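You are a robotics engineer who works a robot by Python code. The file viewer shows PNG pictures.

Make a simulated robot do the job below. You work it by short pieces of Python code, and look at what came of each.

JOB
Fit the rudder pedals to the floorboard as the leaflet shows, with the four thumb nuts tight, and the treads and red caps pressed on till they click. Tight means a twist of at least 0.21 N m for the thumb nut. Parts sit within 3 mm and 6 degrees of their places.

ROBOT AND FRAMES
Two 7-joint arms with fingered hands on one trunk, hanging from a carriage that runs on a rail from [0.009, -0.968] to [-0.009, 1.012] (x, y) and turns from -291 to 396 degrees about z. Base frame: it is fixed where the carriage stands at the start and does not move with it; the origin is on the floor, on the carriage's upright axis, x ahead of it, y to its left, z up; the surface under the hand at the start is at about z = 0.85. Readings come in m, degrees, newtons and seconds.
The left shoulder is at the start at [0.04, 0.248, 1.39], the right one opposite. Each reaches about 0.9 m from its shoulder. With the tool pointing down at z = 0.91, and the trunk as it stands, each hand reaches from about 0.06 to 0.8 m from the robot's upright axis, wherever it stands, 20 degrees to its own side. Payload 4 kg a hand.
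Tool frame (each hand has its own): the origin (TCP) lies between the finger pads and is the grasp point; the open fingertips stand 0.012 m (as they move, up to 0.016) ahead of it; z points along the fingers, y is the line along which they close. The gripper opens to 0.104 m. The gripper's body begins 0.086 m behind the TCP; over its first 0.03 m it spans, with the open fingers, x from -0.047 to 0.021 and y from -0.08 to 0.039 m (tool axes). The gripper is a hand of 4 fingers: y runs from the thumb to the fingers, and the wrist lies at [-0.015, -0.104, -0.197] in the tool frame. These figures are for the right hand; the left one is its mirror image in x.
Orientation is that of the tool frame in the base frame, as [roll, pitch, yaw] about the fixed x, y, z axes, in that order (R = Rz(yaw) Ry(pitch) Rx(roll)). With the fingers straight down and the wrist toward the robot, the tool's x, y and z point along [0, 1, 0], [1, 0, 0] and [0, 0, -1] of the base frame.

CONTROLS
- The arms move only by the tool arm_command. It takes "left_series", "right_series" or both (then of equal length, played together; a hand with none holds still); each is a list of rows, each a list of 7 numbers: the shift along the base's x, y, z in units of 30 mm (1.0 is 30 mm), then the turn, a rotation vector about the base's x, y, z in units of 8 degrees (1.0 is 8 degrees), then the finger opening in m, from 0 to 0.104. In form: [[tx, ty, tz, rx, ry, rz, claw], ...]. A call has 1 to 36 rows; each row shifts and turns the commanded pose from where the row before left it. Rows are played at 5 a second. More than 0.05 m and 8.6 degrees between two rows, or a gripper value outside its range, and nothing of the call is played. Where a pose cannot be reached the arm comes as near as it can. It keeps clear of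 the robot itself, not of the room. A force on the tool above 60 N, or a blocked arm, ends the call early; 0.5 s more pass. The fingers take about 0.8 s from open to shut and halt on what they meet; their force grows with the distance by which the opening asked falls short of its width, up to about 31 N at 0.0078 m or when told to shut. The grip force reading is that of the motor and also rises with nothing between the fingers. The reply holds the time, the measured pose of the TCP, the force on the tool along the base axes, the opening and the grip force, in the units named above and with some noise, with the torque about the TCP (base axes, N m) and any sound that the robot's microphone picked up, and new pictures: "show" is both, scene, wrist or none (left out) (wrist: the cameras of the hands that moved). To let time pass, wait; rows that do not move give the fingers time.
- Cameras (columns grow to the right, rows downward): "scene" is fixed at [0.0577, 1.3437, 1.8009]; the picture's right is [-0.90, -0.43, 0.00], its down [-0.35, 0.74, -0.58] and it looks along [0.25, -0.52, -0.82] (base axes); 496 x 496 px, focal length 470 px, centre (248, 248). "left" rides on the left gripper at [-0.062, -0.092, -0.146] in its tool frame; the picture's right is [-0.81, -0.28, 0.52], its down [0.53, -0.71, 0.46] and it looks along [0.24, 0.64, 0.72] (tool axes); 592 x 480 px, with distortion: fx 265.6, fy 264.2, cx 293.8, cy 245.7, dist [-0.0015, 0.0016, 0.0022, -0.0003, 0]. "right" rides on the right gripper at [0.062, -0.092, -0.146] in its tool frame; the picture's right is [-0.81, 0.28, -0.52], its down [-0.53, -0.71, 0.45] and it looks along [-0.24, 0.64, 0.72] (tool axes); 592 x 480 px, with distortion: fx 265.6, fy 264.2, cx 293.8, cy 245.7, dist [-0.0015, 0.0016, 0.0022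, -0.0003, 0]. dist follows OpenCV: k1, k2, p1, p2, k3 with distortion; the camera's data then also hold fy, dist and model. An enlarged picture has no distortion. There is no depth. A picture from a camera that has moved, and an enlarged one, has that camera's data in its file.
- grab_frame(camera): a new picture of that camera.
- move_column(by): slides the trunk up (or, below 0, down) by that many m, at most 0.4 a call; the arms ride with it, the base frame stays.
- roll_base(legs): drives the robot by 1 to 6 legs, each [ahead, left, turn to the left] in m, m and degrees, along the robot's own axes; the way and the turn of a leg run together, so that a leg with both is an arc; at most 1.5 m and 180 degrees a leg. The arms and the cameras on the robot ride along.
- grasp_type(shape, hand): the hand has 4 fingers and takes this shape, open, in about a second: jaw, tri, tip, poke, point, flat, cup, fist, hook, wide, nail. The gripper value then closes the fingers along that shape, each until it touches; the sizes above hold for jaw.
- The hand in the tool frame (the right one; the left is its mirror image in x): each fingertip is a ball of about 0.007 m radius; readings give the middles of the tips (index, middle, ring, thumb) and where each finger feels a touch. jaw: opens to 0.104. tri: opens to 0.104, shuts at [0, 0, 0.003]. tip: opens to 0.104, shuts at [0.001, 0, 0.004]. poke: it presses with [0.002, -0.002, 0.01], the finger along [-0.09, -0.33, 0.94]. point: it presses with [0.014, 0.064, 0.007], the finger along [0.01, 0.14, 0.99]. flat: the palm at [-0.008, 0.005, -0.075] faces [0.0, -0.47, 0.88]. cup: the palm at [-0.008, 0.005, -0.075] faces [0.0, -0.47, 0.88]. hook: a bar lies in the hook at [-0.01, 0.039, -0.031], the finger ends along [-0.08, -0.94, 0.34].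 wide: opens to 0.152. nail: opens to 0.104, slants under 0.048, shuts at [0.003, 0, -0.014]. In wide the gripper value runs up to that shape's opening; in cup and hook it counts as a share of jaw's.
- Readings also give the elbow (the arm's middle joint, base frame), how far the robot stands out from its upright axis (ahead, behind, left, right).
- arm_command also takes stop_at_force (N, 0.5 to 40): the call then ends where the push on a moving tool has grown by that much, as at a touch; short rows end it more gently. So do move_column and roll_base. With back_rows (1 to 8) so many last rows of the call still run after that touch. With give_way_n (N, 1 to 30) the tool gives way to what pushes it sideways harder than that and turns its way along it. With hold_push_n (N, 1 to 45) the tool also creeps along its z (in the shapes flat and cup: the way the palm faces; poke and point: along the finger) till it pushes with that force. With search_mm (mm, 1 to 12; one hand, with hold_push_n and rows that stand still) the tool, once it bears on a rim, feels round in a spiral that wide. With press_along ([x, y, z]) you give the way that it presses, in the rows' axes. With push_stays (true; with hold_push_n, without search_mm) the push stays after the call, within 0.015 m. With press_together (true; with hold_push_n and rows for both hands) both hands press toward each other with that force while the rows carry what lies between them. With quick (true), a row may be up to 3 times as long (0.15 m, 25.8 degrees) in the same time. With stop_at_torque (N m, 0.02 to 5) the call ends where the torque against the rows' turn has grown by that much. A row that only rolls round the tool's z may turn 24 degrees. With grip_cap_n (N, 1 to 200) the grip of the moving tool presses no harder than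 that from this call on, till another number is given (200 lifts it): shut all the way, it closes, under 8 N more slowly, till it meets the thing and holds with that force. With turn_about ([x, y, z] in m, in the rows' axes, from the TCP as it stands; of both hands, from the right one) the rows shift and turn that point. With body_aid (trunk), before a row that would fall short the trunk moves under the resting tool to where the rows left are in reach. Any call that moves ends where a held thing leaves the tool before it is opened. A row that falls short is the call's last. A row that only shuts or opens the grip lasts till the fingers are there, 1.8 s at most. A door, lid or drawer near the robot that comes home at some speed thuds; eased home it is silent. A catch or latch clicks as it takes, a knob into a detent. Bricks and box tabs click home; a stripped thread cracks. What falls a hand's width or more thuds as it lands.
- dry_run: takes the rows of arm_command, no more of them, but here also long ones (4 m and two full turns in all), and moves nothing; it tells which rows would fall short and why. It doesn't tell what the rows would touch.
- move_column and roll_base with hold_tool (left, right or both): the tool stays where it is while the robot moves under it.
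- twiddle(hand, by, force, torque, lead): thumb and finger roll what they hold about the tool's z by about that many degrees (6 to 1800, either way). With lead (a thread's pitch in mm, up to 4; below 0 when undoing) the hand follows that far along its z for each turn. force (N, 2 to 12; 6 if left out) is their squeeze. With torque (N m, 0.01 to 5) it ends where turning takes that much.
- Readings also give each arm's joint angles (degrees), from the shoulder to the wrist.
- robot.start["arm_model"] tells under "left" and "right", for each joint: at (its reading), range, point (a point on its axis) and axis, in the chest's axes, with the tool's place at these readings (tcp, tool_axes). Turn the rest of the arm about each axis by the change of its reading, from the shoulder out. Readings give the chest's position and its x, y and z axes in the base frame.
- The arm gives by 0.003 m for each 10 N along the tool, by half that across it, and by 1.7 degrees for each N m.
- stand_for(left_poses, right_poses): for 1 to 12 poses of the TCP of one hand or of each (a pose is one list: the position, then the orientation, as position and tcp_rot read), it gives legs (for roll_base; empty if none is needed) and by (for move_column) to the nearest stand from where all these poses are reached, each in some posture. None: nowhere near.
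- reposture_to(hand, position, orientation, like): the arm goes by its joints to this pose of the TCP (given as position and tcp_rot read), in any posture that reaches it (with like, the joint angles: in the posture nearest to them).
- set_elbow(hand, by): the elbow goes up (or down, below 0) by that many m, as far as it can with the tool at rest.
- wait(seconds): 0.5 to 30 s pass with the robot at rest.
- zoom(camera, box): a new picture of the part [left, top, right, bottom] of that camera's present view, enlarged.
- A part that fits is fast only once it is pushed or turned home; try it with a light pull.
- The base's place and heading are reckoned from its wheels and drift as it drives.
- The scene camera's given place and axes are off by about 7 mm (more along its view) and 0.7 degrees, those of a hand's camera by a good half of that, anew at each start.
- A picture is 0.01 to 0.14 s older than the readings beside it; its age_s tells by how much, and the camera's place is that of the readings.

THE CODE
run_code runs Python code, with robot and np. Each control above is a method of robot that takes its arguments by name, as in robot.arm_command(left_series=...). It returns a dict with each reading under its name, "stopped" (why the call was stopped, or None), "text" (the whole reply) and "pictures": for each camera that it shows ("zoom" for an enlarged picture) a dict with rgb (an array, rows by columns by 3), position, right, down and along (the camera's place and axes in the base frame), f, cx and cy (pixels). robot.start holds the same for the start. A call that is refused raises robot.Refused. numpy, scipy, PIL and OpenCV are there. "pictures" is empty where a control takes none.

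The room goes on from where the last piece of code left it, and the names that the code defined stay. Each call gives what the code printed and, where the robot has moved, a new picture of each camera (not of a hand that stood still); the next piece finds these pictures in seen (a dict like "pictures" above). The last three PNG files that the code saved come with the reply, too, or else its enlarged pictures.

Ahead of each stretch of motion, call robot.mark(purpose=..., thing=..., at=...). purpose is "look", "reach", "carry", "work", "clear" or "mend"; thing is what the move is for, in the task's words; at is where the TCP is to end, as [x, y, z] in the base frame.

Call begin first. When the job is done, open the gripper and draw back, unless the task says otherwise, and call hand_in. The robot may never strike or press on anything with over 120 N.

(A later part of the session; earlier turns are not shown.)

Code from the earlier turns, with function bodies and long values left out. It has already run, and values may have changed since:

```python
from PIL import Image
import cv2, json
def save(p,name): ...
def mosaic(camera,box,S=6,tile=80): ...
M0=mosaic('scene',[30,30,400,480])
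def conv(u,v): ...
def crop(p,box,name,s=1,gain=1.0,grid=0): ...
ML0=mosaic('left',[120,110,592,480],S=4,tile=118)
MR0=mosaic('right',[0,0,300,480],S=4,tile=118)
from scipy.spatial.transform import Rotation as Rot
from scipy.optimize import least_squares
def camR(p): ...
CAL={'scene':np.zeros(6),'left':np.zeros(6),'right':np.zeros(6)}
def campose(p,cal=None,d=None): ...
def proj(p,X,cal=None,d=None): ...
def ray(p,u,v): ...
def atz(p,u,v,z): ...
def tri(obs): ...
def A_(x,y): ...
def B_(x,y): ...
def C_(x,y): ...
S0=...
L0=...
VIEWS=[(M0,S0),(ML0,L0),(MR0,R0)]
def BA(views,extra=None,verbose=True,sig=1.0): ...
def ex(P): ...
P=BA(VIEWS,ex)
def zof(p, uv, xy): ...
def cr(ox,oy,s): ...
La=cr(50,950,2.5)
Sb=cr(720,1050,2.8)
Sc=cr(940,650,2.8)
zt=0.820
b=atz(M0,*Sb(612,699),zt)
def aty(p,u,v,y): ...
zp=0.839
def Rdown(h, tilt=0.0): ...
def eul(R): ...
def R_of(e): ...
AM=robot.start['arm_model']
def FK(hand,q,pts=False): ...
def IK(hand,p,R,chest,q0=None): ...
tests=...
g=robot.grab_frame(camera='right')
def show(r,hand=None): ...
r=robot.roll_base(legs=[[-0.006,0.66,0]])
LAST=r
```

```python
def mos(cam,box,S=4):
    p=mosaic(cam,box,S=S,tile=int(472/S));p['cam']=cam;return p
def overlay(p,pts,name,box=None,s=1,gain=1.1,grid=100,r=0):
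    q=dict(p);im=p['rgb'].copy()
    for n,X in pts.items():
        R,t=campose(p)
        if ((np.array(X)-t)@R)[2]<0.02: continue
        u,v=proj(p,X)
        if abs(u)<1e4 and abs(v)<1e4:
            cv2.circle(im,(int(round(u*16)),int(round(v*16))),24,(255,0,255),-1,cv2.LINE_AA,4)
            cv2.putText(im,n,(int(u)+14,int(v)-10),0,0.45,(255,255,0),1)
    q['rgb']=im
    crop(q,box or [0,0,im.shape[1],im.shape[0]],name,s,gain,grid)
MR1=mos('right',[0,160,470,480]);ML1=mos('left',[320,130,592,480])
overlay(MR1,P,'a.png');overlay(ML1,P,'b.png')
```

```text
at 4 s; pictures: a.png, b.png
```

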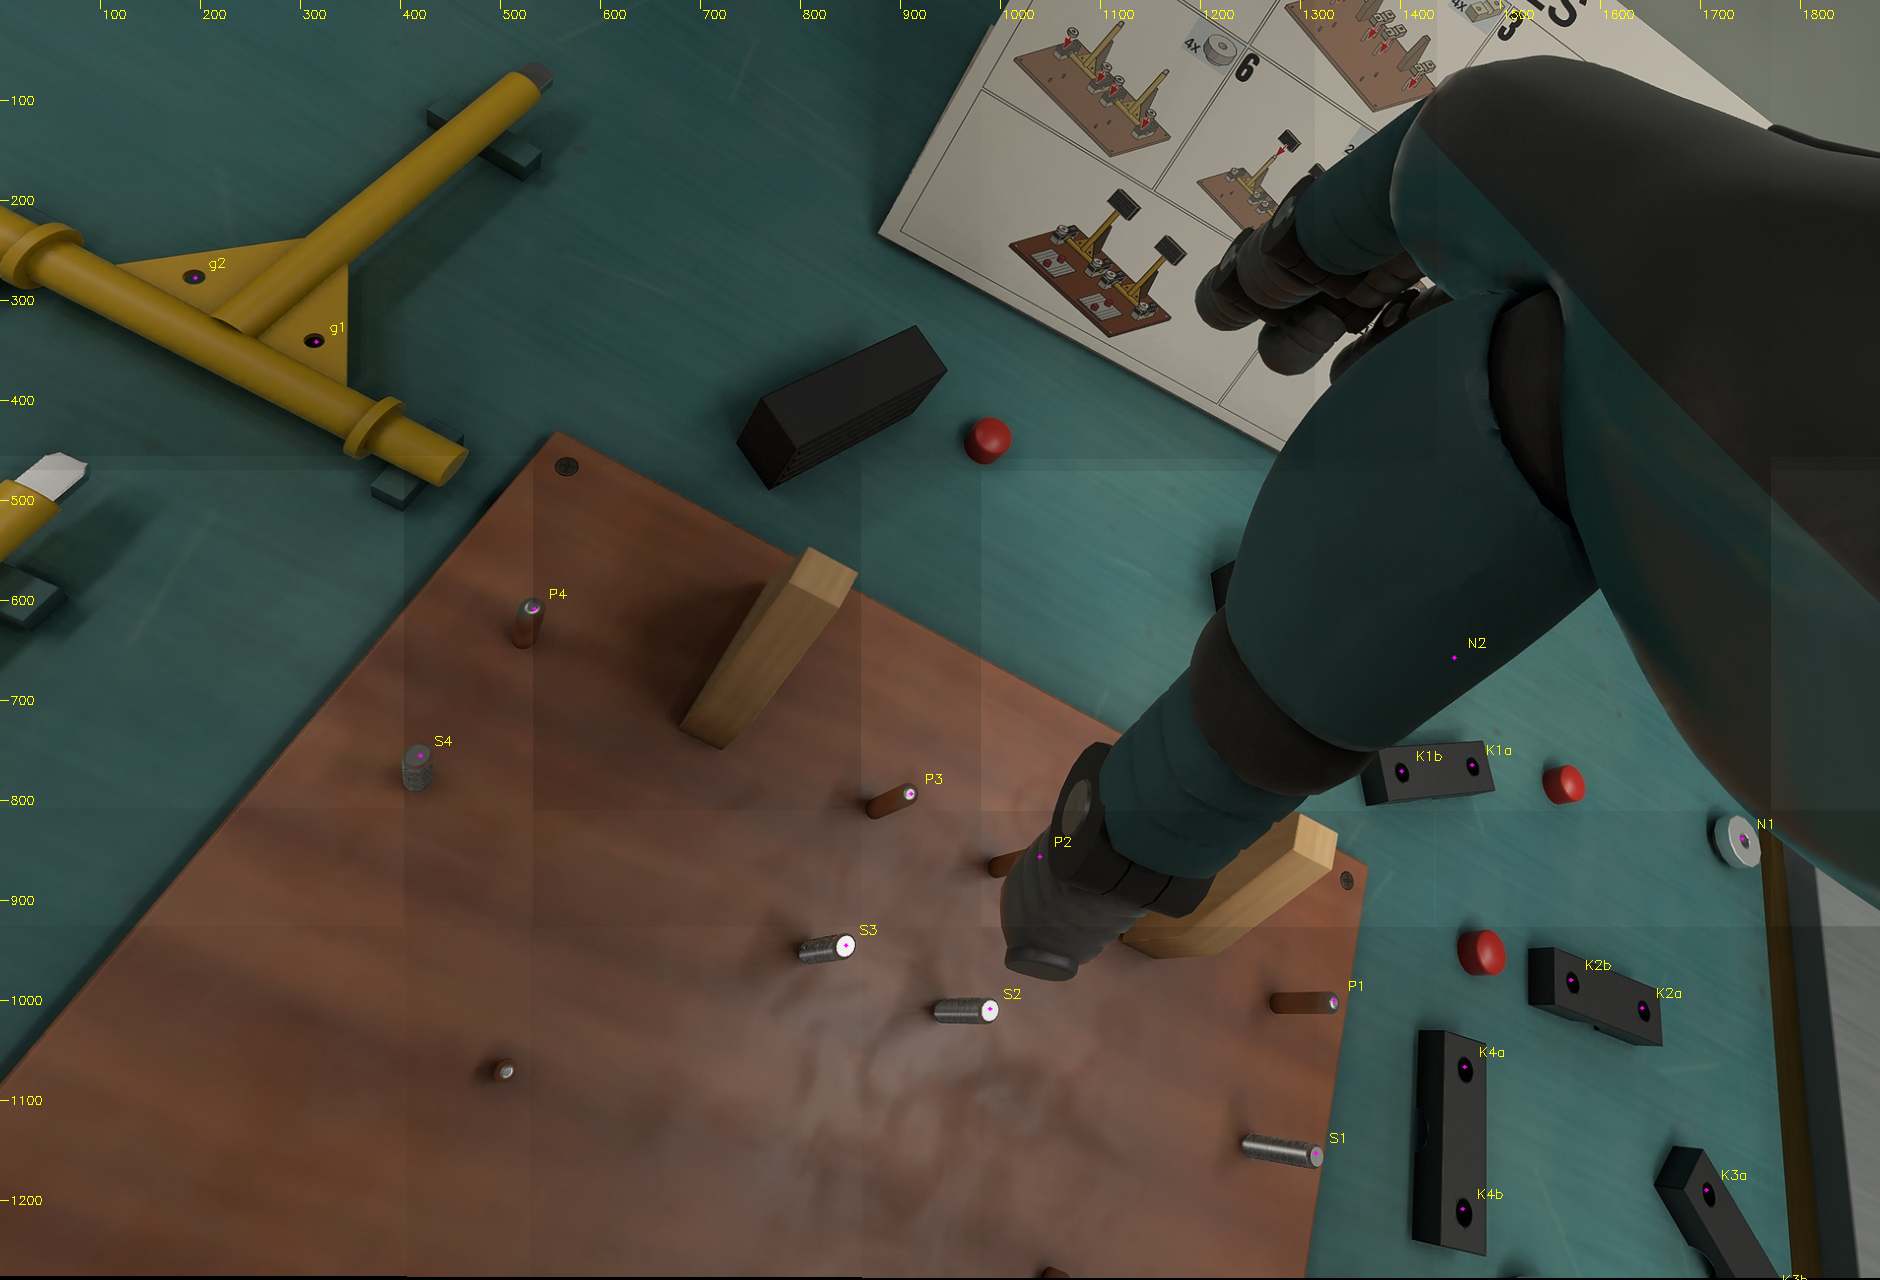

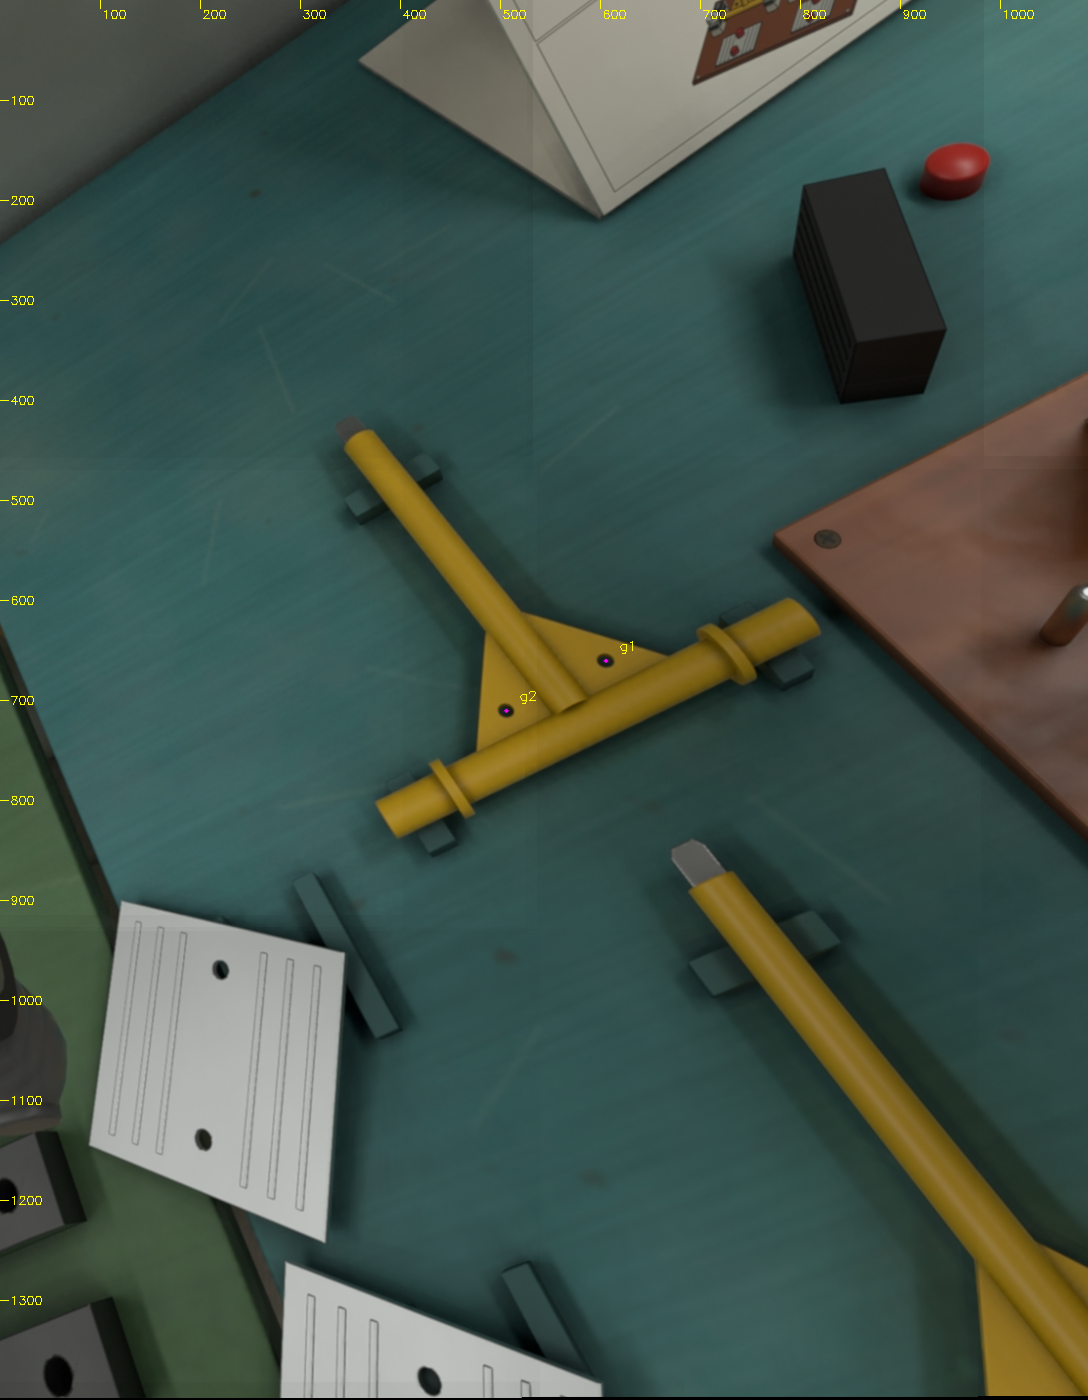

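```python
R1=dict(g2=(194,277),g1=(314,341),c2=(567,466),P4=(532,607),S4=(418,755),P3=(910,794),S3=(845,946),S2=(990,1011),P1=(1334,1003),S1=(1316,1156),q3=(506,1071),K1b=(1402,773),K1a=(1473,767),K2b=(1573,983),K2a=(1644,1011),K4a=(1466,1070),K4b=(1464,1213),K3a=(1709,1194),N1=(1744,841),c4=(1347,880))
L0['c4']=(1020,930)
L1=dict(g1=(605,661),g2=(506,711),c2=(828,539),h1=(221,970),h2=(203,1139),h3=(429,1381),A1=(121,902),A2=(345,954),A3=(325,1241),A4=(90,1144),B1=(286,1263))
S0.update(A1=C_(97,774),A2=C_(383,617),A3=C_(514,897),A4=C_(218,1068),B1=C_(489,955))
ML0['old']=MR0['old']=True
def BA(views,extra=None,verbose=True,sig=1.0):
    names=sorted({n for p,o in views for n in o if sum(n in oo for _,oo in views)>=2})
    X0=np.array([tri([(p,*o[n]) for p,o in views if n in o]) for n in names])
    cams=['scene','left','right'];nv=len(views)
    def unpack(x):
        cal={c:x[6*i:6*i+6] for i,c in enumerate(cams)}
        dr=x[18:21];D0=x[21:21+6*nv].reshape(nv,6);X=x[21+6*nv:].reshape(-1,3);D=D0.copy()
        for k,(p,o) in enumerate(views):
            if p.get('old'):
                t=p['position'];D[k]+=[dr[0]-dr[2]*t[1],dr[1]+dr[2]*t[0],0,0,0,dr[2]]
        return cal,D,X,D0,dr
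    def res(x,rep=False):
        cal,D,X,D0,dr=unpack(x);r=[dr/np.array([.002,.005,.003])];P=dict(zip(names,X))
        if rep: print('drift',dr)
        for k,(p,o) in enumerate(views):
            ns=[n for n in o if n in P]
            if ns:
                e=proj(p,np.array([P[n] for n in ns]),cal,D[k])-np.array([o[n] for n in ns])
                if rep: print(k,p['cam'],'rms %.2f'%np.sqrt((e**2).mean()),{n:np.round(v,1).tolist() for n,v in zip(ns,e) if np.abs(v).max()>2.5},np.round(D0[k]*1000,1))
                r.append(e.ravel()/p.get('sig',sig))
            s=p.get('ps',1e-6 if p['cam']=='scene' else 0.0004)
            r.append(D0[k]/np.array([s]*3+[1e-6 if p['cam']=='scene' else 0.0015]*3))
        r.append(cal['scene']/np.array([.005,.005,.008,.008,.008,.008]))
        for c in cams[1:]: r.append(cal[c]/np.array([.003,.003,.004,.005,.005,.005]))
        if extra: r.append(np.array(extra(P),float).ravel())
        return np.concatenate(r)
    x0=np.concatenate([np.concatenate([CAL[c] for c in cams]),np.zeros(3+6*nv),X0.ravel()])
    s=least_squares(res,x0,x_scale=0.001,loss='soft_l1',f_scale=2.0,max_nfev=30)
    cal,D,X,D0,dr=unpack(s.x)
    if verbose: res(s.x,True)
    for c in cams: CAL[c]=cal[c].copy()
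    for k,(p,o) in enumerate(views): p['d']=D[k].copy()
    return dict(zip(names,X))
VIEWS+= [(MR1,R1),(ML1,L1)]
def ex(P):
    r=[]
    for grp in (['N1','N2','N3','N4'],['K1a','K1b','K2a','K2b','K3a','K3b','K4a','K4b'],['W1a','W1b','W3a','W4a'],['P1','P2','P3','P4'],['S1','S2','S3','S4'],['c2','c4']):
        z=np.array([P[n][2] for n in grp]);r+=list((z-z.mean())/0.0002)
    return r
def refit():
    global P
    P=BA(VIEWS,ex)
    for n in ['W2a','W2b','W3b','W4b']:
        if n not in P: P[n]=atz(M0,*S0[n],P['W1a'][2])
    for c in CAL: print(c,CAL[c])
refit()
for n in P: print(n,P[n])
```

```text
drift [-0.0005  0.0001 -0.0007]
0 scene rms 0.27 {} [ 0.  0.  0.  0.  0. -0.]
1 left rms 0.23 {} [-0.  -0.   0.1 -0.4 -0.  -0.1]
2 right rms 0.14 {} [-0.   0.   0.   0.1  0.2 -0.1]
3 right rms 0.23 {} [-0.  -0.  -0.   0.1 -0.2  0.5]
4 left rms 0.28 {} [ 0.   0.  -0.1  0.2 -0.1  0.2]
scene [-0.0031  0.0001 -0.0022 -0.0087  0.0068 -0.0033]
left [ 0.0003 -0.0023  0.0002  0.0008  0.0008 -0.0029]
right [-0.0018  0.0019 -0.0018  0.0023 -0.0041 -0.0019]
A1 [0.4443 1.178  0.8317]
A2 [0.3871 1.0979 0.8404]
A3 [0.3066 1.1552 0.8321]
A4 [0.3645 1.2352 0.821 ]
B1 [0.3049 1.173  0.83  ]
K1a [0.5373 0.3984 0.8363]
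K1b [0.5131 0.4443 0.8362]
K2a [0.4641 0.2669 0.8363]
K2b [0.459  0.3189 0.8363]
K3a [0.3982 0.2214 0.8363]
K3b [0.368  0.1792 0.8363]
K4a [0.399  0.3839 0.8363]
K4b [0.3473 0.3778 0.8363]
N1 [0.5918 0.1747 0.8343]
N2 [0.5929 0.4177 0.8343]
N3 [0.3229 0.3248 0.8342]
N4 [0.2867 0.4209 0.8342]
P1 [0.3902 0.4881 0.8707]
P2 [0.3891 0.6319 0.8707]
P3 [0.3887 0.6878 0.8707]
P4 [0.3878 0.832  0.8707]
S1 [0.3383 0.4879 0.8749]
S2 [0.3373 0.6318 0.8749]
S3 [0.3369 0.6879 0.875 ]
S4 [0.3361 0.8316 0.8749]
W1a [0.3163 0.1695 0.8364]
W1b [0.2664 0.1843 0.8364]
W3a [0.2572 0.2903 0.8365]
W4a [0.265  0.3358 0.8364]
c2 [0.4499 0.8582 0.8303]
c4 [0.4525 0.4625 0.8302]
g1 [0.4432 0.9512 0.8392]
g2 [0.4428 0.9931 0.8395]
h1 [0.4018 1.1482 0.8339]
h2 [0.3501 1.1852 0.8283]
h3 [0.263  1.1415 0.8349]
q3 [0.2766 0.7596 0.8444]
W2a [0.2579 0.2446 0.8364]
W2b [0.2061 0.2415 0.8364]
W3b [0.2049 0.289  0.8364]
W4b [0.215  0.3503 0.8364]
at 4 s; pictures: none, as the robot has not moved
```

```python
MOUNT={h:dict(t=[],r=[]) for h in ('left','right')}
def learn_mount(r,pics):
    for h in ('left','right'):
        if h in pics:
            p=pics[h];Rt=R_of(r[h+'_tcp_rot']);Rc=camR(p)
            MOUNT[h]['t'].append(Rc.T@(np.array(r[h+'_position'])-p['position']));MOUNT[h]['r'].append(Rc.T@Rt)
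learn_mount(robot.start,robot.start['pictures'])
learn_mount(LAST,{h:robot.grab_frame(camera=h)['pictures'][h] for h in ('left','right')})
def tool_of(p,h):
    Rc=camR(p);return np.array(p['position'])+Rc@np.mean(MOUNT[h]['t'],0),Rc@Rot.from_matrix(np.array(MOUNT[h]['r'])).mean().as_matrix()
def tool(h): return tool_of(robot.grab_frame(camera=h)['pictures'][h],h)
CMD={h:list(tool(h))+[0.104] for h in ('left','right')}
def sync(h):
    p,R=tool(h);CMD[h][0]=p;CMD[h][1]=R
def rv(Ra,Rb): return Rot.from_matrix(Rb@Ra.T).as_rotvec()
def plan(h,wps,v=0.04,w=7.5,blend=0.04,acc=2.0,n=None):
    """wps: list of (pos,R or None,open or None). smooth rows through them"""
    p0,R0,o0=CMD[h];W=[(p0,R0,o0)]
    for p,R,o in wps: W.append((W[-1][0] if p is None else np.array(p,float),W[-1][1] if R is None else R,W[-1][2] if o is None else o))
    K=60;pp=[];rr=[];oo=[]
    N=len(W)-1
    def at(u):
        i=min(int(u),N-1);s=u-i;a,b=W[i],W[i+1]
        return a[0]+(b[0]-a[0])*s,Rot.from_rotvec(rv(a[1],b[1])*s).as_matrix()@a[1],a[2]+(b[2]-a[2])*s
    L=[np.linalg.norm(W[i+1][0]-W[i][0]) for i in range(N)]
    for u in np.linspace(0,N,N*K+1):
        p,R,o=at(u);j=int(round(u))
        if 0<j<N and L[j-1]>1e-4 and L[j]>1e-4:
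            b=min(blend,L[j-1]*.5,L[j]*.5);fa,fb=b/L[j-1],b/L[j]
            s=None
            if j-fa<=u<=j: s=.5*(u-(j-fa))/fa
            elif j<u<=j+fb: s=.5+.5*(u-j)/fb
            if s is not None: p=(1-s)**2*at(j-fa)[0]+2*s*(1-s)*W[j][0]+s*s*at(j+fb)[0]
        pp.append(p);rr.append(R);oo.append(o)
    pp=np.array(pp);RR=Rot.from_matrix(np.array(rr));oo=np.array(oo)
    dc=np.maximum.reduce([np.linalg.norm(np.diff(pp,axis=0),axis=1)/v,np.degrees((RR[1:]*RR[:-1].inv()).magnitude())/w,np.abs(np.diff(oo))/0.03])+1e-9
    c=np.concatenate([[0],np.cumsum(dc)]);T=c[-1]
    n=n or max(1,int(np.ceil(T+min(acc,T))))
    a=min(acc,n/2);tt=np.linspace(0,n,n*20+1);vel=np.minimum(1,np.minimum(tt,n-tt)/max(a,1e-6))+1e-9
    s=np.concatenate([[0],np.cumsum((vel[1:]+vel[:-1])/2)]);s=s[::20]/s[-1]*T
    idx=np.interp(s,c,np.arange(len(c)));out=[]
    for x in idx[1:]:
        i=min(int(x),len(c)-2);f=x-i
        out.append((pp[i]*(1-f)+pp[i+1]*f,Rot.from_rotvec(rv(rr[i],rr[i+1])*f).as_matrix()@rr[i],oo[i]*(1-f)+oo[i+1]*f))
    out[-1]=W[-1]
    return out
def torows(h,poses):
    p0,R0,_=CMD[h];rows=[]
    for p,R,o in poses:
        rows.append([float(x) for x in list((p-p0)/0.03)+list(np.degrees(rv(R0,R))/8)+[max(0,o)]]);p0,R0=p,R
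    return rows
def brief(r,h):
    p,R=tool(h);c=CMD[h]
    print(f"t={r['time']} {h} stop={r['stopped']} p={p} err={np.round((p-c[0])*1000,1)} rerr={np.round(np.degrees(rv(c[1],R)),1)} F={r[h+'_force']} T={r[h+'_torque']} open={r[h+'_opening']} gf={r[h+'_gripper_force']}")
    std=('time','left_','right_','trunk travel','robot x','stands out','chest ')
    for l in r['text'].split('\n'):
        if l.strip() and (not l.startswith(std) or 'touch' in l or 'sound' in l or 'feel' in l): print('   >',l)
def run(h,poses,hold=0,**kw):
    global LAST
    poses=list(poses)+[poses[-1]]*hold
    for i in range(0,len(poses),36):
        ch=poses[i:i+36]
        r=robot.arm_command(**{h+'_series':torows(h,ch)},**kw);LAST=r
        CMD[h]=[np.array(ch[-1][0]),ch[-1][1],ch[-1][2]]
        learn_mount(r,{h:robot.grab_frame(camera=h)['pictures'][h]})
        if r['stopped']: break
    brief(r,h)
    if r['stopped'] or 'hold_push_n' in kw or 'give_way_n' in kw: sync(h)
    return r
def dry(h,poses):
    for i in (0,):
        print('dry:',len(poses),robot.dry_run(**{h+'_series':torows(h,poses[:36])})['text'])
def mark(purpose,thing,at): robot.mark(purpose=purpose,thing=thing,at=[float(x) for x in at])
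def blk(n):
    a,b=P[n+'a'],P[n+'b'];d=a-b
    if d[0]<0:d=-d
    return (a+b)/2,np.degrees(np.arctan2(d[1],d[0]))
c,hd=blk('W4');print(c,hd)
mark('reach','white bearing block',[c[0],c[1],0.837])
r=robot.grasp_type(shape='tri',hand='right');print(r['text'])
ps=plan('right',[([c[0]+0.01,c[1]+0.05,0.97],Rdown(hd),0.098),([c[0],c[1],0.885],None,0.094)],blend=0.08)
dry('right',ps)
```

```text
[0.24   0.343  0.8364] -16.143411299742723
time: 4.8
left_position: [0.3925, 1.1016, 1.1841]
left_tcp_rot: [180.0, 0.0, 90.3]
left_force: [0.3, 1.1, 0.6]
left_torque: [0.02, 0.01, -0.01]
left_opening: 0.1037
left_gripper_force: 0.1
left_shape: jaw
left_fingertips: [[-0.0062, 0.0579, 0.0028], [0.0105, 0.0589, 0.0033], [0.0281, 0.0604, -0.0004], [0.0002, -0.0593, 0.0019]]
left_joint angles: [-15.7, 47.2, 36.6, 132.9, 56.2, -90.3, 11.7]
left_elbow: [-0.0006, 1.1595, 1.183]
right_position: [0.3788, 0.7277, 1.1317]
right_tcp_rot: [-180.0, 0.0, 90.3]
right_force: [-0.2, -0.4, -0.3]
right_torque: [0.03, 0.03, 0.03]
right_opening: 0.1022
right_gripper_force: 0.1
right_shape: tri
right_fingertips: [[0.0093, 0.0579, 0.003], [-0.0096, 0.0594, 0.0047], [-0.0254, -0.0072, -0.0509], [-0.0008, -0.0587, 0.0024]]
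right_joint angles: [21.3, -4.8, -54.6, 121.4, -17.1, -115.0, 45.8]
right_elbow: [0.1703, 0.4662, 1.0984]
trunk travel left (down, up): [-0.512, 0.251]
robot x, y, heading: [-0.0058, 0.6662, 0.1]
stands out: [0.476, 0.094, 0.574, 0.312]
chest position: [-0.0057, 0.6619, 1.3902]
chest axes: [[1.0, 0.0047, 0.0], [-0.0047, 1.0, 0.0], [0.0, 0.0, 1.0]]
dry: 15 right hand would fall short: row 7, 8, 9, 10, 11 (row 7: joint 4 at its end (1 is at the shoulder); short by 0.036 m and 1.0 degrees; another posture of the arm reaches the last pose; with body_aid the robot looks for a place from which the rows are in reach)
right fingertips at the last pose, as now bent (base frame): [[0.298, 0.335, 0.882], [0.294, 0.317, 0.881], [0.226, 0.32, 0.936], [0.183, 0.359, 0.883]]
at 5 s; pictures: scene
```

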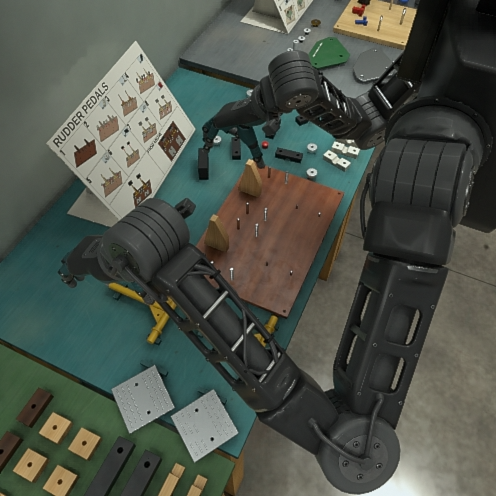

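```python
r=robot.move_column(by=0.06);print(r['chest position'])
for h in ('left','right'):
    CMD[h][0]=CMD[h][0]+[0,0,0.06];print(tool(h)[0]-CMD[h][0]);sync(h)
ps=plan('right',[([c[0]+0.03,c[1]+0.05,0.96],Rdown(hd),0.098),([c[0],c[1],0.875],None,0.094)],blend=0.08)
t=robot.dry_run(right_series=torows('right',ps))['text'];print(t)
if 'short' not in t:
    r=run('right',ps);print(r['right_fingertips'],r['right_joint angles'],r['right_elbow'],r['chest position'])
    MR2=mos('right',[0,100,470,480]);overlay(MR2,P,'a.png')
```

```text
[-0.0051, 0.6627, 1.4502]
[0.0001 0.0001 0.0004]
[ 0.0013 -0.0004 -0.    ]
every row is in reach
right fingertips at the last pose, as now bent (base frame): [[0.297, 0.335, 0.872], [0.293, 0.318, 0.871], [0.225, 0.321, 0.93], [0.181, 0.359, 0.873]]
t=9.8 right stop=None p=[0.2384 0.3429 0.8747] err=[-1.6 -0.1 -0.3] rerr=[-0.1 -0.1  0.1] F=[-0.4, -0.4, 0.6] T=[0.01, -0.02, 0.01] open=0.0916 gf=0.1
   > right joints allow a turn about the tool's z of: [140.0, -60.0]
[[0.0094, 0.0537, 0.0039], [-0.0092, 0.0547, 0.0038], [-0.0254, -0.0071, -0.0547], [0.0007, -0.0548, 0.0023]] [-37.0, 57.9, -29.8, 119.6, -25.6, -51.0, 94.1] [-0.0533, 0.1488, 1.2847] [-0.0048, 0.6629, 1.4503]
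at 10 s; pictures: scene, right, left, a.png
```

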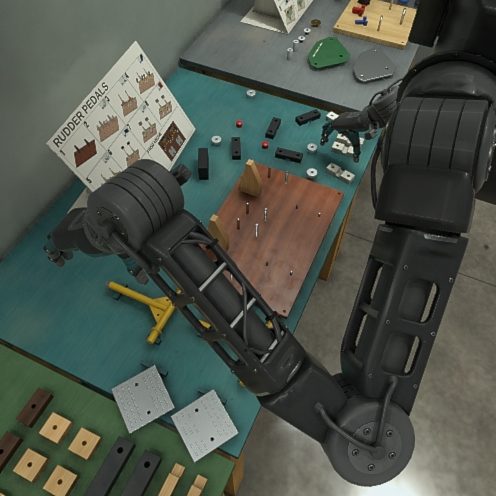

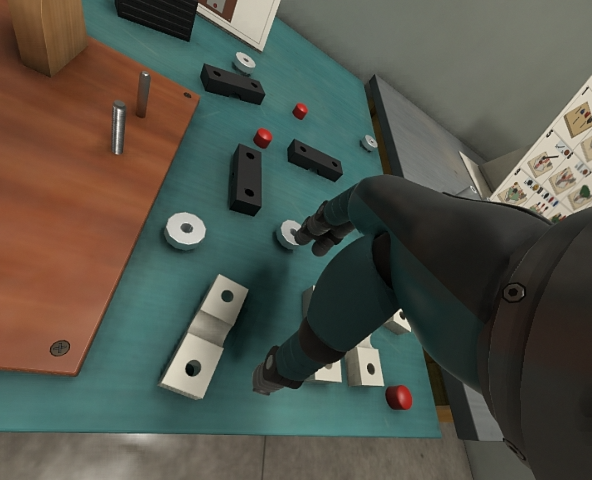

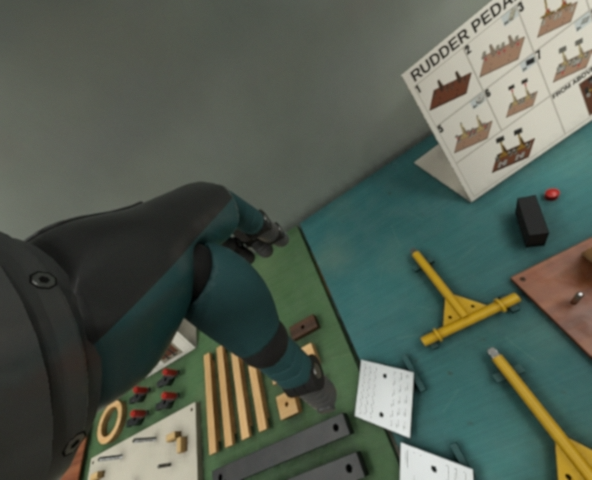

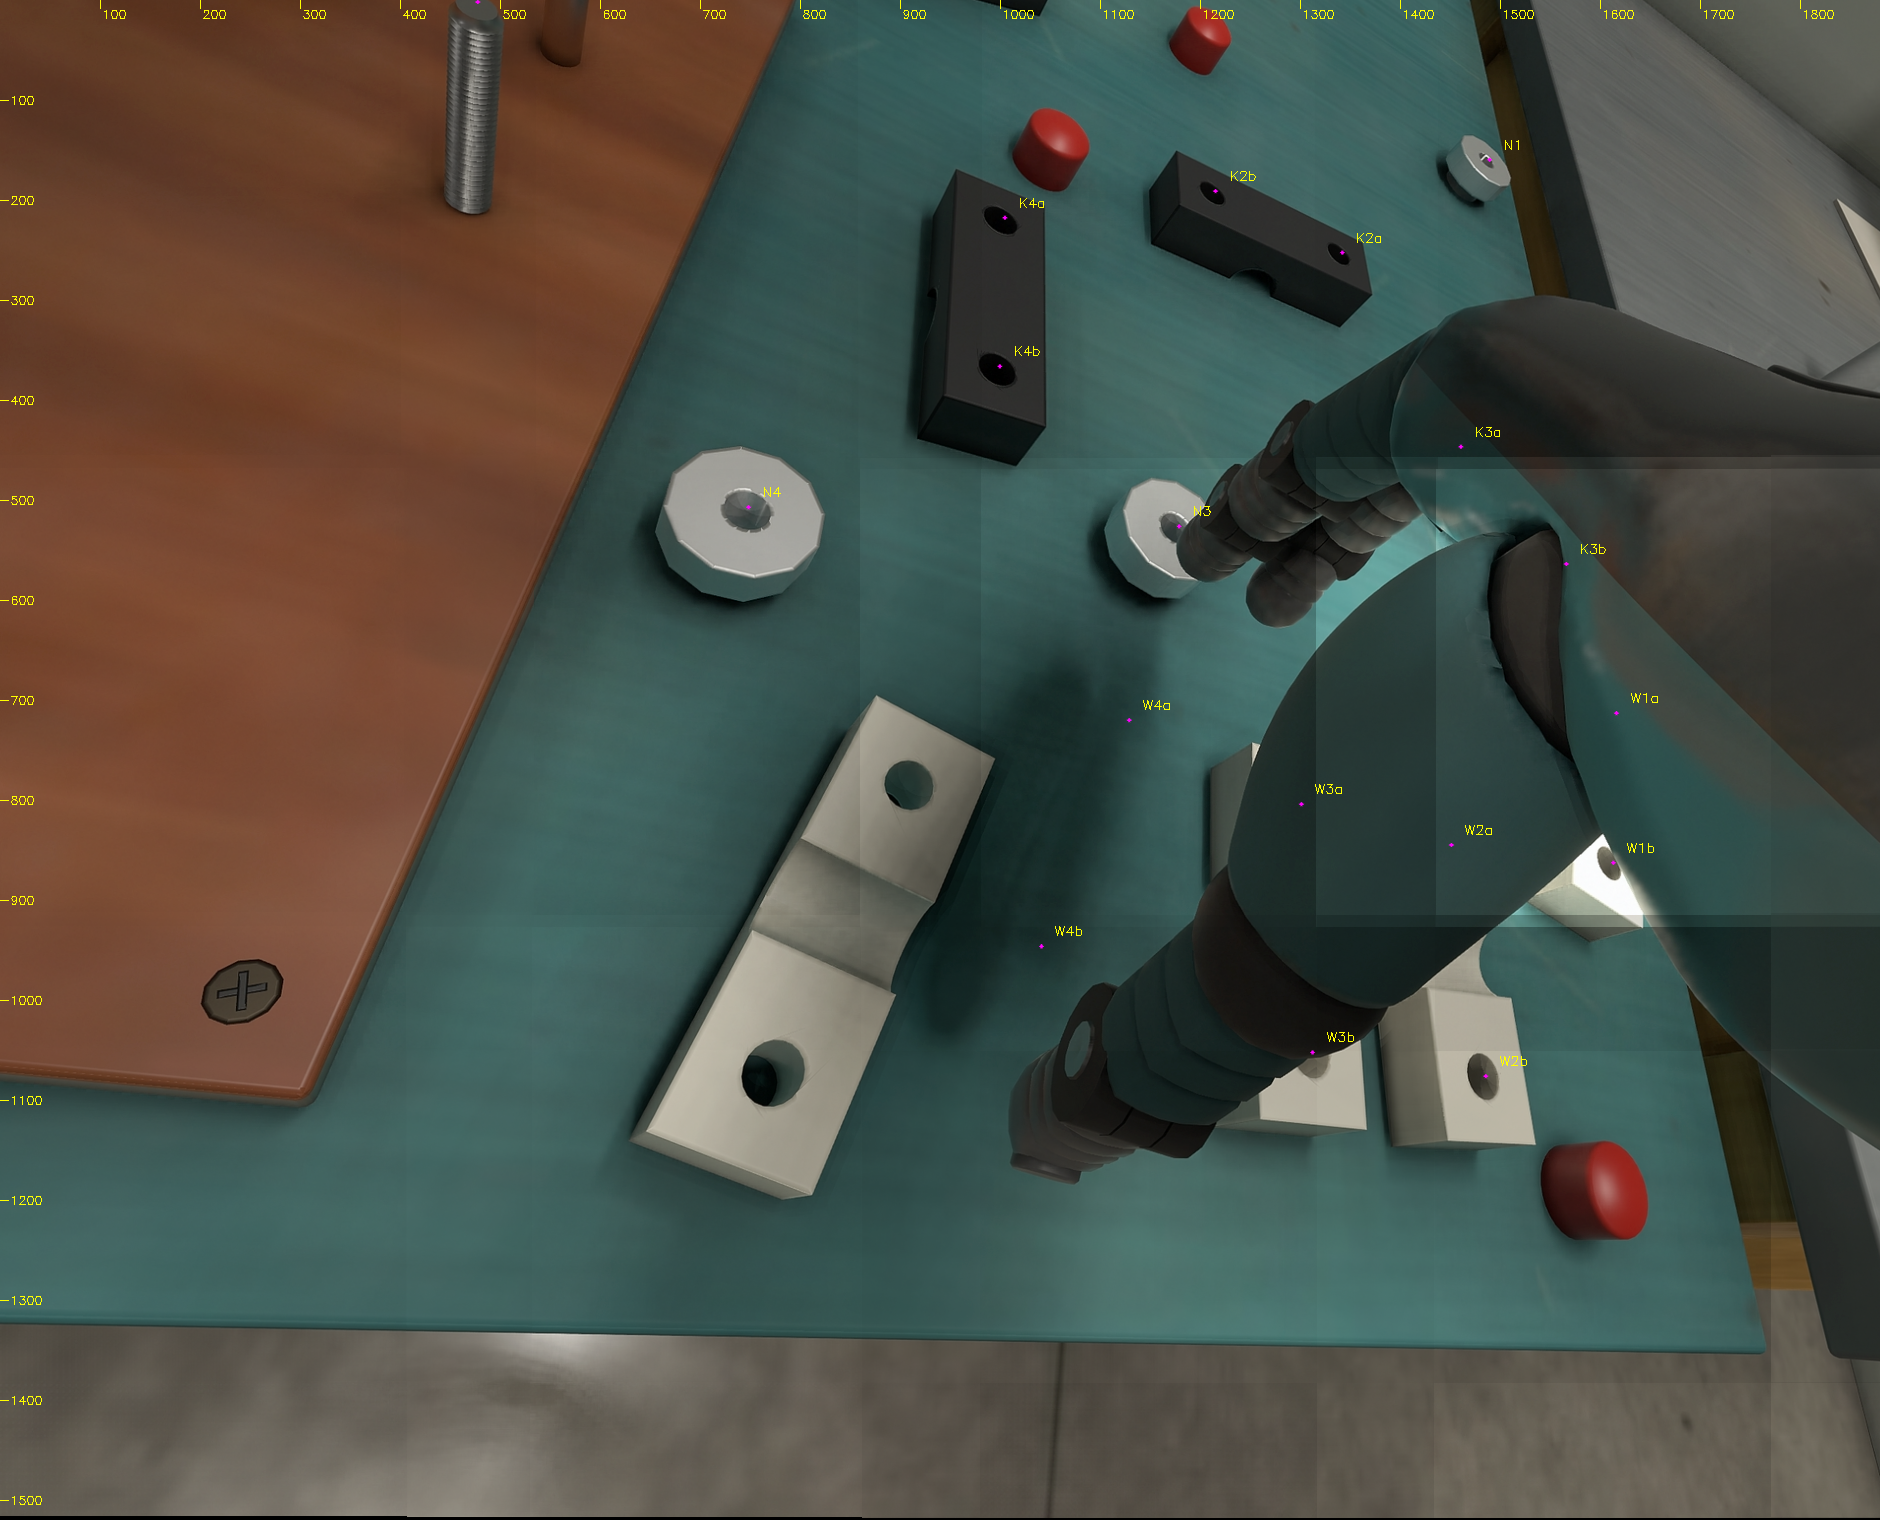

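```python
from scipy.ndimage import map_coordinates, gaussian_filter
def planeimg(p,c,half,res=0.0001,ax=None):
    # picture of plane through c; up = +x (ax[0]), left = +y (ax[1])
    ex_,ey_=(np.array([1.,0,0]),np.array([0,1.,0])) if ax is None else ax
    hx,hy=(half,half) if np.isscalar(half) else half
    a=np.arange(hx,-hx-1e-9,-res);b=np.arange(hy,-hy-1e-9,-res)
    X=np.array(c)+a[:,None,None]*ex_+b[None,:,None]*ey_
    uv=proj(p,X).astype(np.float32)
    return cv2.remap(p['rgb'],uv[...,0],uv[...,1],cv2.INTER_CUBIC),X
def circ(p,c,r,search=0.003,ax=None,res=0.0001,rr=0.0004):
    im,X=planeimg(p,c,r+rr+search+0.001,res,ax)
    g=gaussian_filter(np.sqrt(im.astype(np.float32).mean(2)+4),1.5);gy,gx=np.gradient(g)
    mag=np.hypot(gx,gy);k=np.percentile(mag,70)+1e-3;gx/=mag+k;gy/=mag+k
    best=(-1,)
    # doubled-angle orientation field
    m=np.hypot(gx,gy)+1e-9;c2=(gx*gx-gy*gy)/m;s2=2*gx*gy/m
    for R_ in np.arange(r-rr,r+rr+1e-9,0.0001):
        n=int(R_/res)+4;yy,xx=np.mgrid[-n:n+1,-n:n+1];d=np.hypot(xx,yy)+1e-9;w=np.exp(-(d-R_/res)**2/2);w/=w.sum()
        sc=cv2.filter2D(c2,-1,(w*(xx*xx-yy*yy)/d**2).astype(np.float32))+cv2.filter2D(s2,-1,(w*2*xx*yy/d**2).astype(np.float32))
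        N=sc.shape[0]//2;s=int(search/res);sub=sc[N-s:N+s+1,N-s:N+s+1];i,j=np.unravel_index(sub.argmax(),sub.shape)
        if sub.max()>best[0]: best=(sub.max(),X[N-s+i,N-s+j],R_)
    return best[1],round(float(best[2]),4),round(float(best[0]),2)
def top(p,c,half,name,pts=(),res=0.00015,ax=None,gain=1.2):
    im,X=planeimg(p,c,half,res,ax);im=np.ascontiguousarray((255*(im/255.)**(1/gain)).astype(np.uint8))
    ex_,ey_=(np.array([1.,0,0]),np.array([0,1.,0])) if ax is None else ax
    for q,r in pts:
        d=X[0,0]-q;cv2.circle(im,(int(d@ey_/res*16),int(d@ex_/res*16)),int(r/res*16),(255,0,255),1,cv2.LINE_AA,4)
    if name: Image.fromarray(im).save(name)
    return im
R2=dict(K4a=(1001,220),K4b=(997,369),K2b=(1212,193),K2a=(1339,254),N4=(746,511),N1=(1486,160),W1b=(1608,863),W2b=(1483,1076),c1=(242,991))
VIEWS.append((MR2,R2));refit()
res_=[circ(MR2,atz(MR2,*q,P['W1a'][2]),0.0047) for q in [(909,785),(773,1072)]];print(res_,np.linalg.norm(res_[0][0]-res_[1][0]))
P4w=[x[0] for x in res_]
for n in ['K4a','K4b','N4','W2b']: print(n,P[n],circ(MR2,P[n],0.0047))
top(MR2,(P4w[0]+P4w[1])/2,0.06,'a.png',[(x[0],x[1]) for x in res_])
print(np.mean(MOUNT['right']['t'],0),np.std(MOUNT['right']['t'],0))
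```

```text
drift [-0.0005 -0.0011 -0.0005]
0 scene rms 0.27 {} [ 0.  0.  0.  0.  0. -0.]
1 left rms 0.23 {} [ 0.  -0.1  0.1 -0.6 -0.  -0.3]
2 right rms 0.15 {} [-0.   0.1 -0.1 -0.   0.5  0.1]
3 right rms 0.25 {} [-0.   0.  -0.1  0.5 -0.1  1.2]
4 left rms 0.28 {} [ 0.   0.1 -0.1  0.4 -0.1  0.4]
5 right rms 0.16 {} [-0.  -0.1  0.2 -0.4 -0.2 -1. ]
scene [-0.0037  0.0001 -0.0035 -0.009   0.0065 -0.0031]
left [ 0.0001 -0.0027  0.0011  0.0011  0.0004 -0.0026]
right [-0.0015  0.0014 -0.0009  0.0019 -0.0037 -0.0013]
[(array([0.2405, 0.3788, 0.8347]), 0.0047, 0.94), (array([0.1899, 0.3911, 0.8347]), 0.0047, 0.96)] 0.05203597431333772
K4a [0.4002 0.3831 0.8347] (array([0.4   , 0.3834, 0.8347]), 0.0046, 0.94)
K4b [0.3484 0.3769 0.8347] (array([0.3484, 0.3769, 0.8347]), 0.0046, 0.95)
N4 [0.2877 0.4201 0.8326] (array([0.288 , 0.42  , 0.8326]), 0.0044, 0.87)
W2b [0.2073 0.2381 0.8331] (array([0.2073, 0.2382, 0.8331]), 0.0047, 0.96)
[0.0001 0.0332 0.1804] [0.0004 0.0003 0.0005]
at 10 s; pictures: a.png
```

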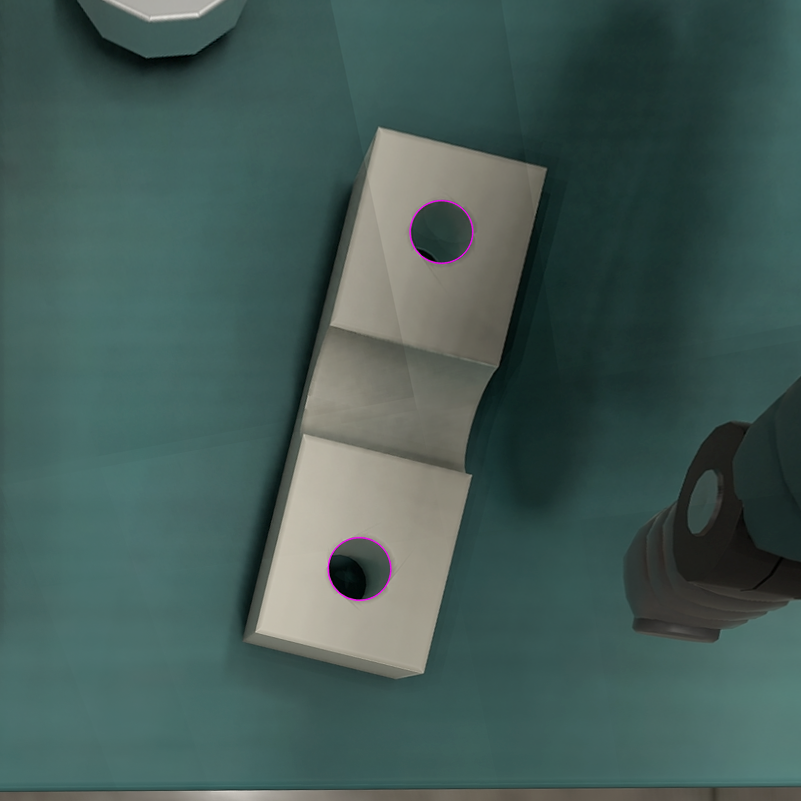

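```python
for o in (S0,L0):
    o.pop('W4a',None);o.pop('W4b',None)
def ex(P):
    r=[]
    for grp in (['N1','N2','N3','N4'],['K1a','K1b','K2a','K2b','K3a','K3b','K4a','K4b'],['W1a','W1b','W3a'],['P1','P2','P3','P4'],['S1','S2','S3','S4'],['c2','c4','c1']):
        z=np.array([P[n][2] for n in grp if n in P]);r+=list((z-z.mean())/0.0002)
    return r
ZT=0.8185
def cen(a,b):
    d=a-b
    if d[0]<0:d=-d
    return (a+b)/2,np.degrees(np.arctan2(d[1],d[0]))
c,hd=cen(*P4w);print(c,hd)
sync('right')
mark('reach','white bearing block',[c[0],c[1],0.8315])
r=run('right',plan('right',[([c[0],c[1],0.866],Rdown(hd),0.094),([c[0],c[1],0.8315],None,None)],v=0.02,blend=0.015))
p,R,_=CMD['right']
if not r['stopped'] and abs(r['right_force'][2])<3:
    r=run('right',[(p,R,0.0)],grip_cap_n=15);print(r['right_fingertips'])
    G=mos('right',[180,220,400,440]);crop(G,[0,0,880,880],'a.png')
```

```text
[0.2152 0.385  0.8347] -13.660082686113476
t=11.6 right stop=None p=[0.2156 0.3848 0.8329] err=[ 0.4 -0.2  1.4] rerr=[ 0.3 -0.  -0.3] F=[-0.2, -0.2, 0.0] T=[-0.01, -0.02, 0.0] open=0.0916 gf=0.1
   > right joints allow a turn about the tool's z of: [140.0, -320.0]
t=12.7 right stop=None p=[0.2152 0.3848 0.8327] err=[ 0.  -0.2  1.2] rerr=[ 0.3 -0.  -0.3] F=[0.4, 0.4, 0.1] T=[-0.01, 0.01, -0.02] open=0.0731 gf=15.0
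   > right_touch: [[0.0087, 0.0397, 0.0038], [-0.0091, 0.0401, 0.0046], -, [0.0, -0.0383, 0.0036]]
   > right joints allow a turn about the tool's z of: [140.0, -320.0]
[[0.0093, 0.0446, 0.0038], [-0.008, 0.0448, 0.0038], [-0.025, -0.0061, -0.0567], [0.0002, -0.0427, 0.0034]]
at 13 s; pictures: scene, right, a.png
```

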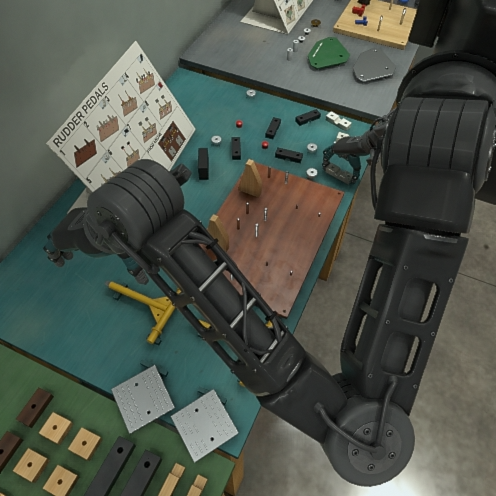

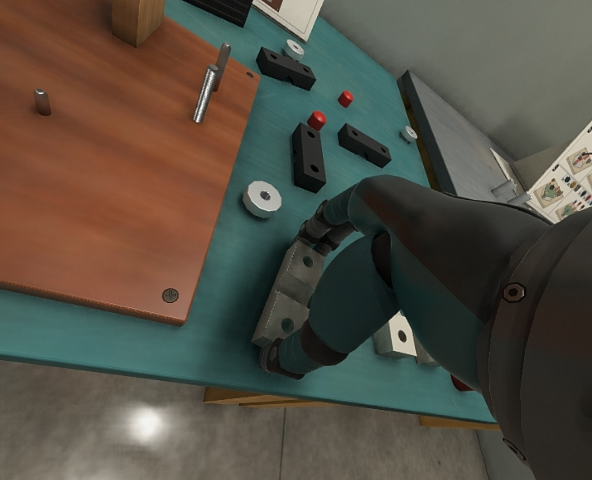

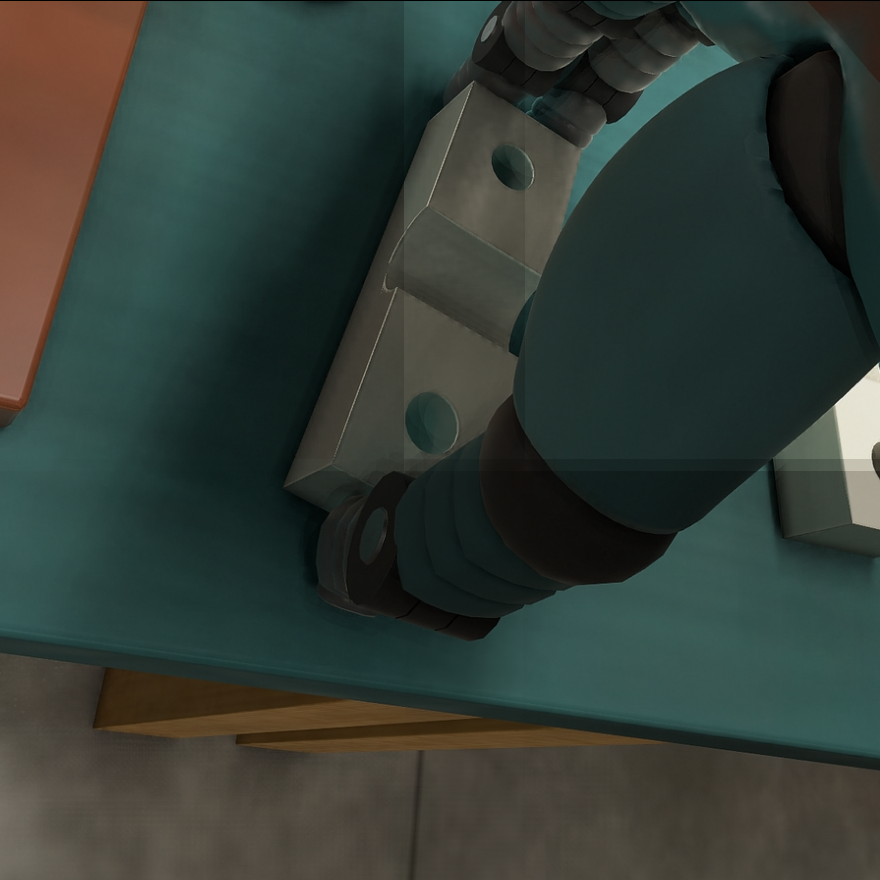

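```python
def intool(h,X,pose=None):
    p,R=pose or tool(h);return (np.array(X)-p)@R
def fromtool(h,x,pose=None):
    p,R=pose or tool(h);return np.array(x)@R.T+p
def held_holes(h,guess,r=0.0047,search=0.003,box=None,name=None):
    G=mos(h,box or ([230,230,345,345] if h=='right' else [245,230,360,345]));pose=tool(h)
    out=[circ(G,fromtool(h,g,pose),r,search) for g in guess]
    H=np.array([intool(h,o[0],pose) for o in out])
    print('held',H*1000,[o[1:] for o in out],'dist %.2f'%(np.linalg.norm(H[0]-H[-1])*1000))
    if name: top(G,fromtool(h,H.mean(0),pose),0.05,name,[(o[0],o[1]) for o in out],res=0.0002)
    return H
zt_=intool('right',[c[0],c[1],0.8347])[2]
H=held_holes('right',[[0,0.027,zt_],[0,-0.025,zt_]])
B={i:cen(P['P%d'%i],P['S%d'%i]) for i in (1,2,3,4)};print(B)
sync('right')
mark('carry','white bearing block',[B[4][0][0],B[4][0][1],0.843])
ps=plan('right',[([c[0]+0.005,c[1]+0.005,0.90],None,None),([0.295,0.62,0.925],Rdown(5),None),([0.30,0.79,0.92],Rdown(B[4][1]),None),([0.345,0.818,0.912],None,None)],blend=0.05)
t=robot.dry_run(right_series=torows('right',ps))['text'];print(t)
if 'short' not in t:
    r=run('right',ps);print(r['right_joint angles'])
    H=held_holes('right',H)
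    MR3=mos('right',[0,100,470,480]);overlay(MR3,P,'a.png')
```

```text
held [[ -0.1704  27.97    -1.9778]
 [ -0.5582 -24.3455  -1.9792]] [(0.0045, 0.82), (0.0046, 0.78)] dist 52.32
{1: (array([0.3654, 0.4874, 0.8714]), np.float64(0.25099094476614303)), 2: (array([0.3643, 0.6315, 0.8714]), np.float64(0.11034001074997203)), 3: (array([0.3639, 0.6876, 0.8715]), np.float64(-0.14346752376415992)), 4: (array([0.3632, 0.8319, 0.8714]), np.float64(0.3900255608033334))}
every row is in reach
right fingertips at the last pose, as now bent (base frame): [[0.39, 0.827, 0.907], [0.39, 0.81, 0.907], [0.339, 0.793, 0.968], [0.302, 0.817, 0.908]]
t=16.3 right stop=None p=[0.3451 0.8207 0.9111] err=[ 0.1  2.7 -0.9] rerr=[-0.3  0.2  0.3] F=[-0.2, 0.2, -0.1] T=[-0.05, -0.01, 0.01] open=0.0718 gf=15.2
   > right_touch: [[0.0096, 0.04, 0.0046], [-0.0085, 0.0398, 0.0041], -, [-0.0006, -0.0383, 0.0027]]
   > right joints allow a turn about the tool's z of: [0.0, -160.0]
[11.0, -6.2, -68.0, 80.4, -26.9, -77.2, 71.3]
held [[ -0.1626  27.3701  -1.9757]
 [ -0.5479 -25.1454  -1.9764]] [(0.0047, 0.91), (0.0047, 0.93)] dist 52.52
at 16 s; pictures: scene, right, a.png
```

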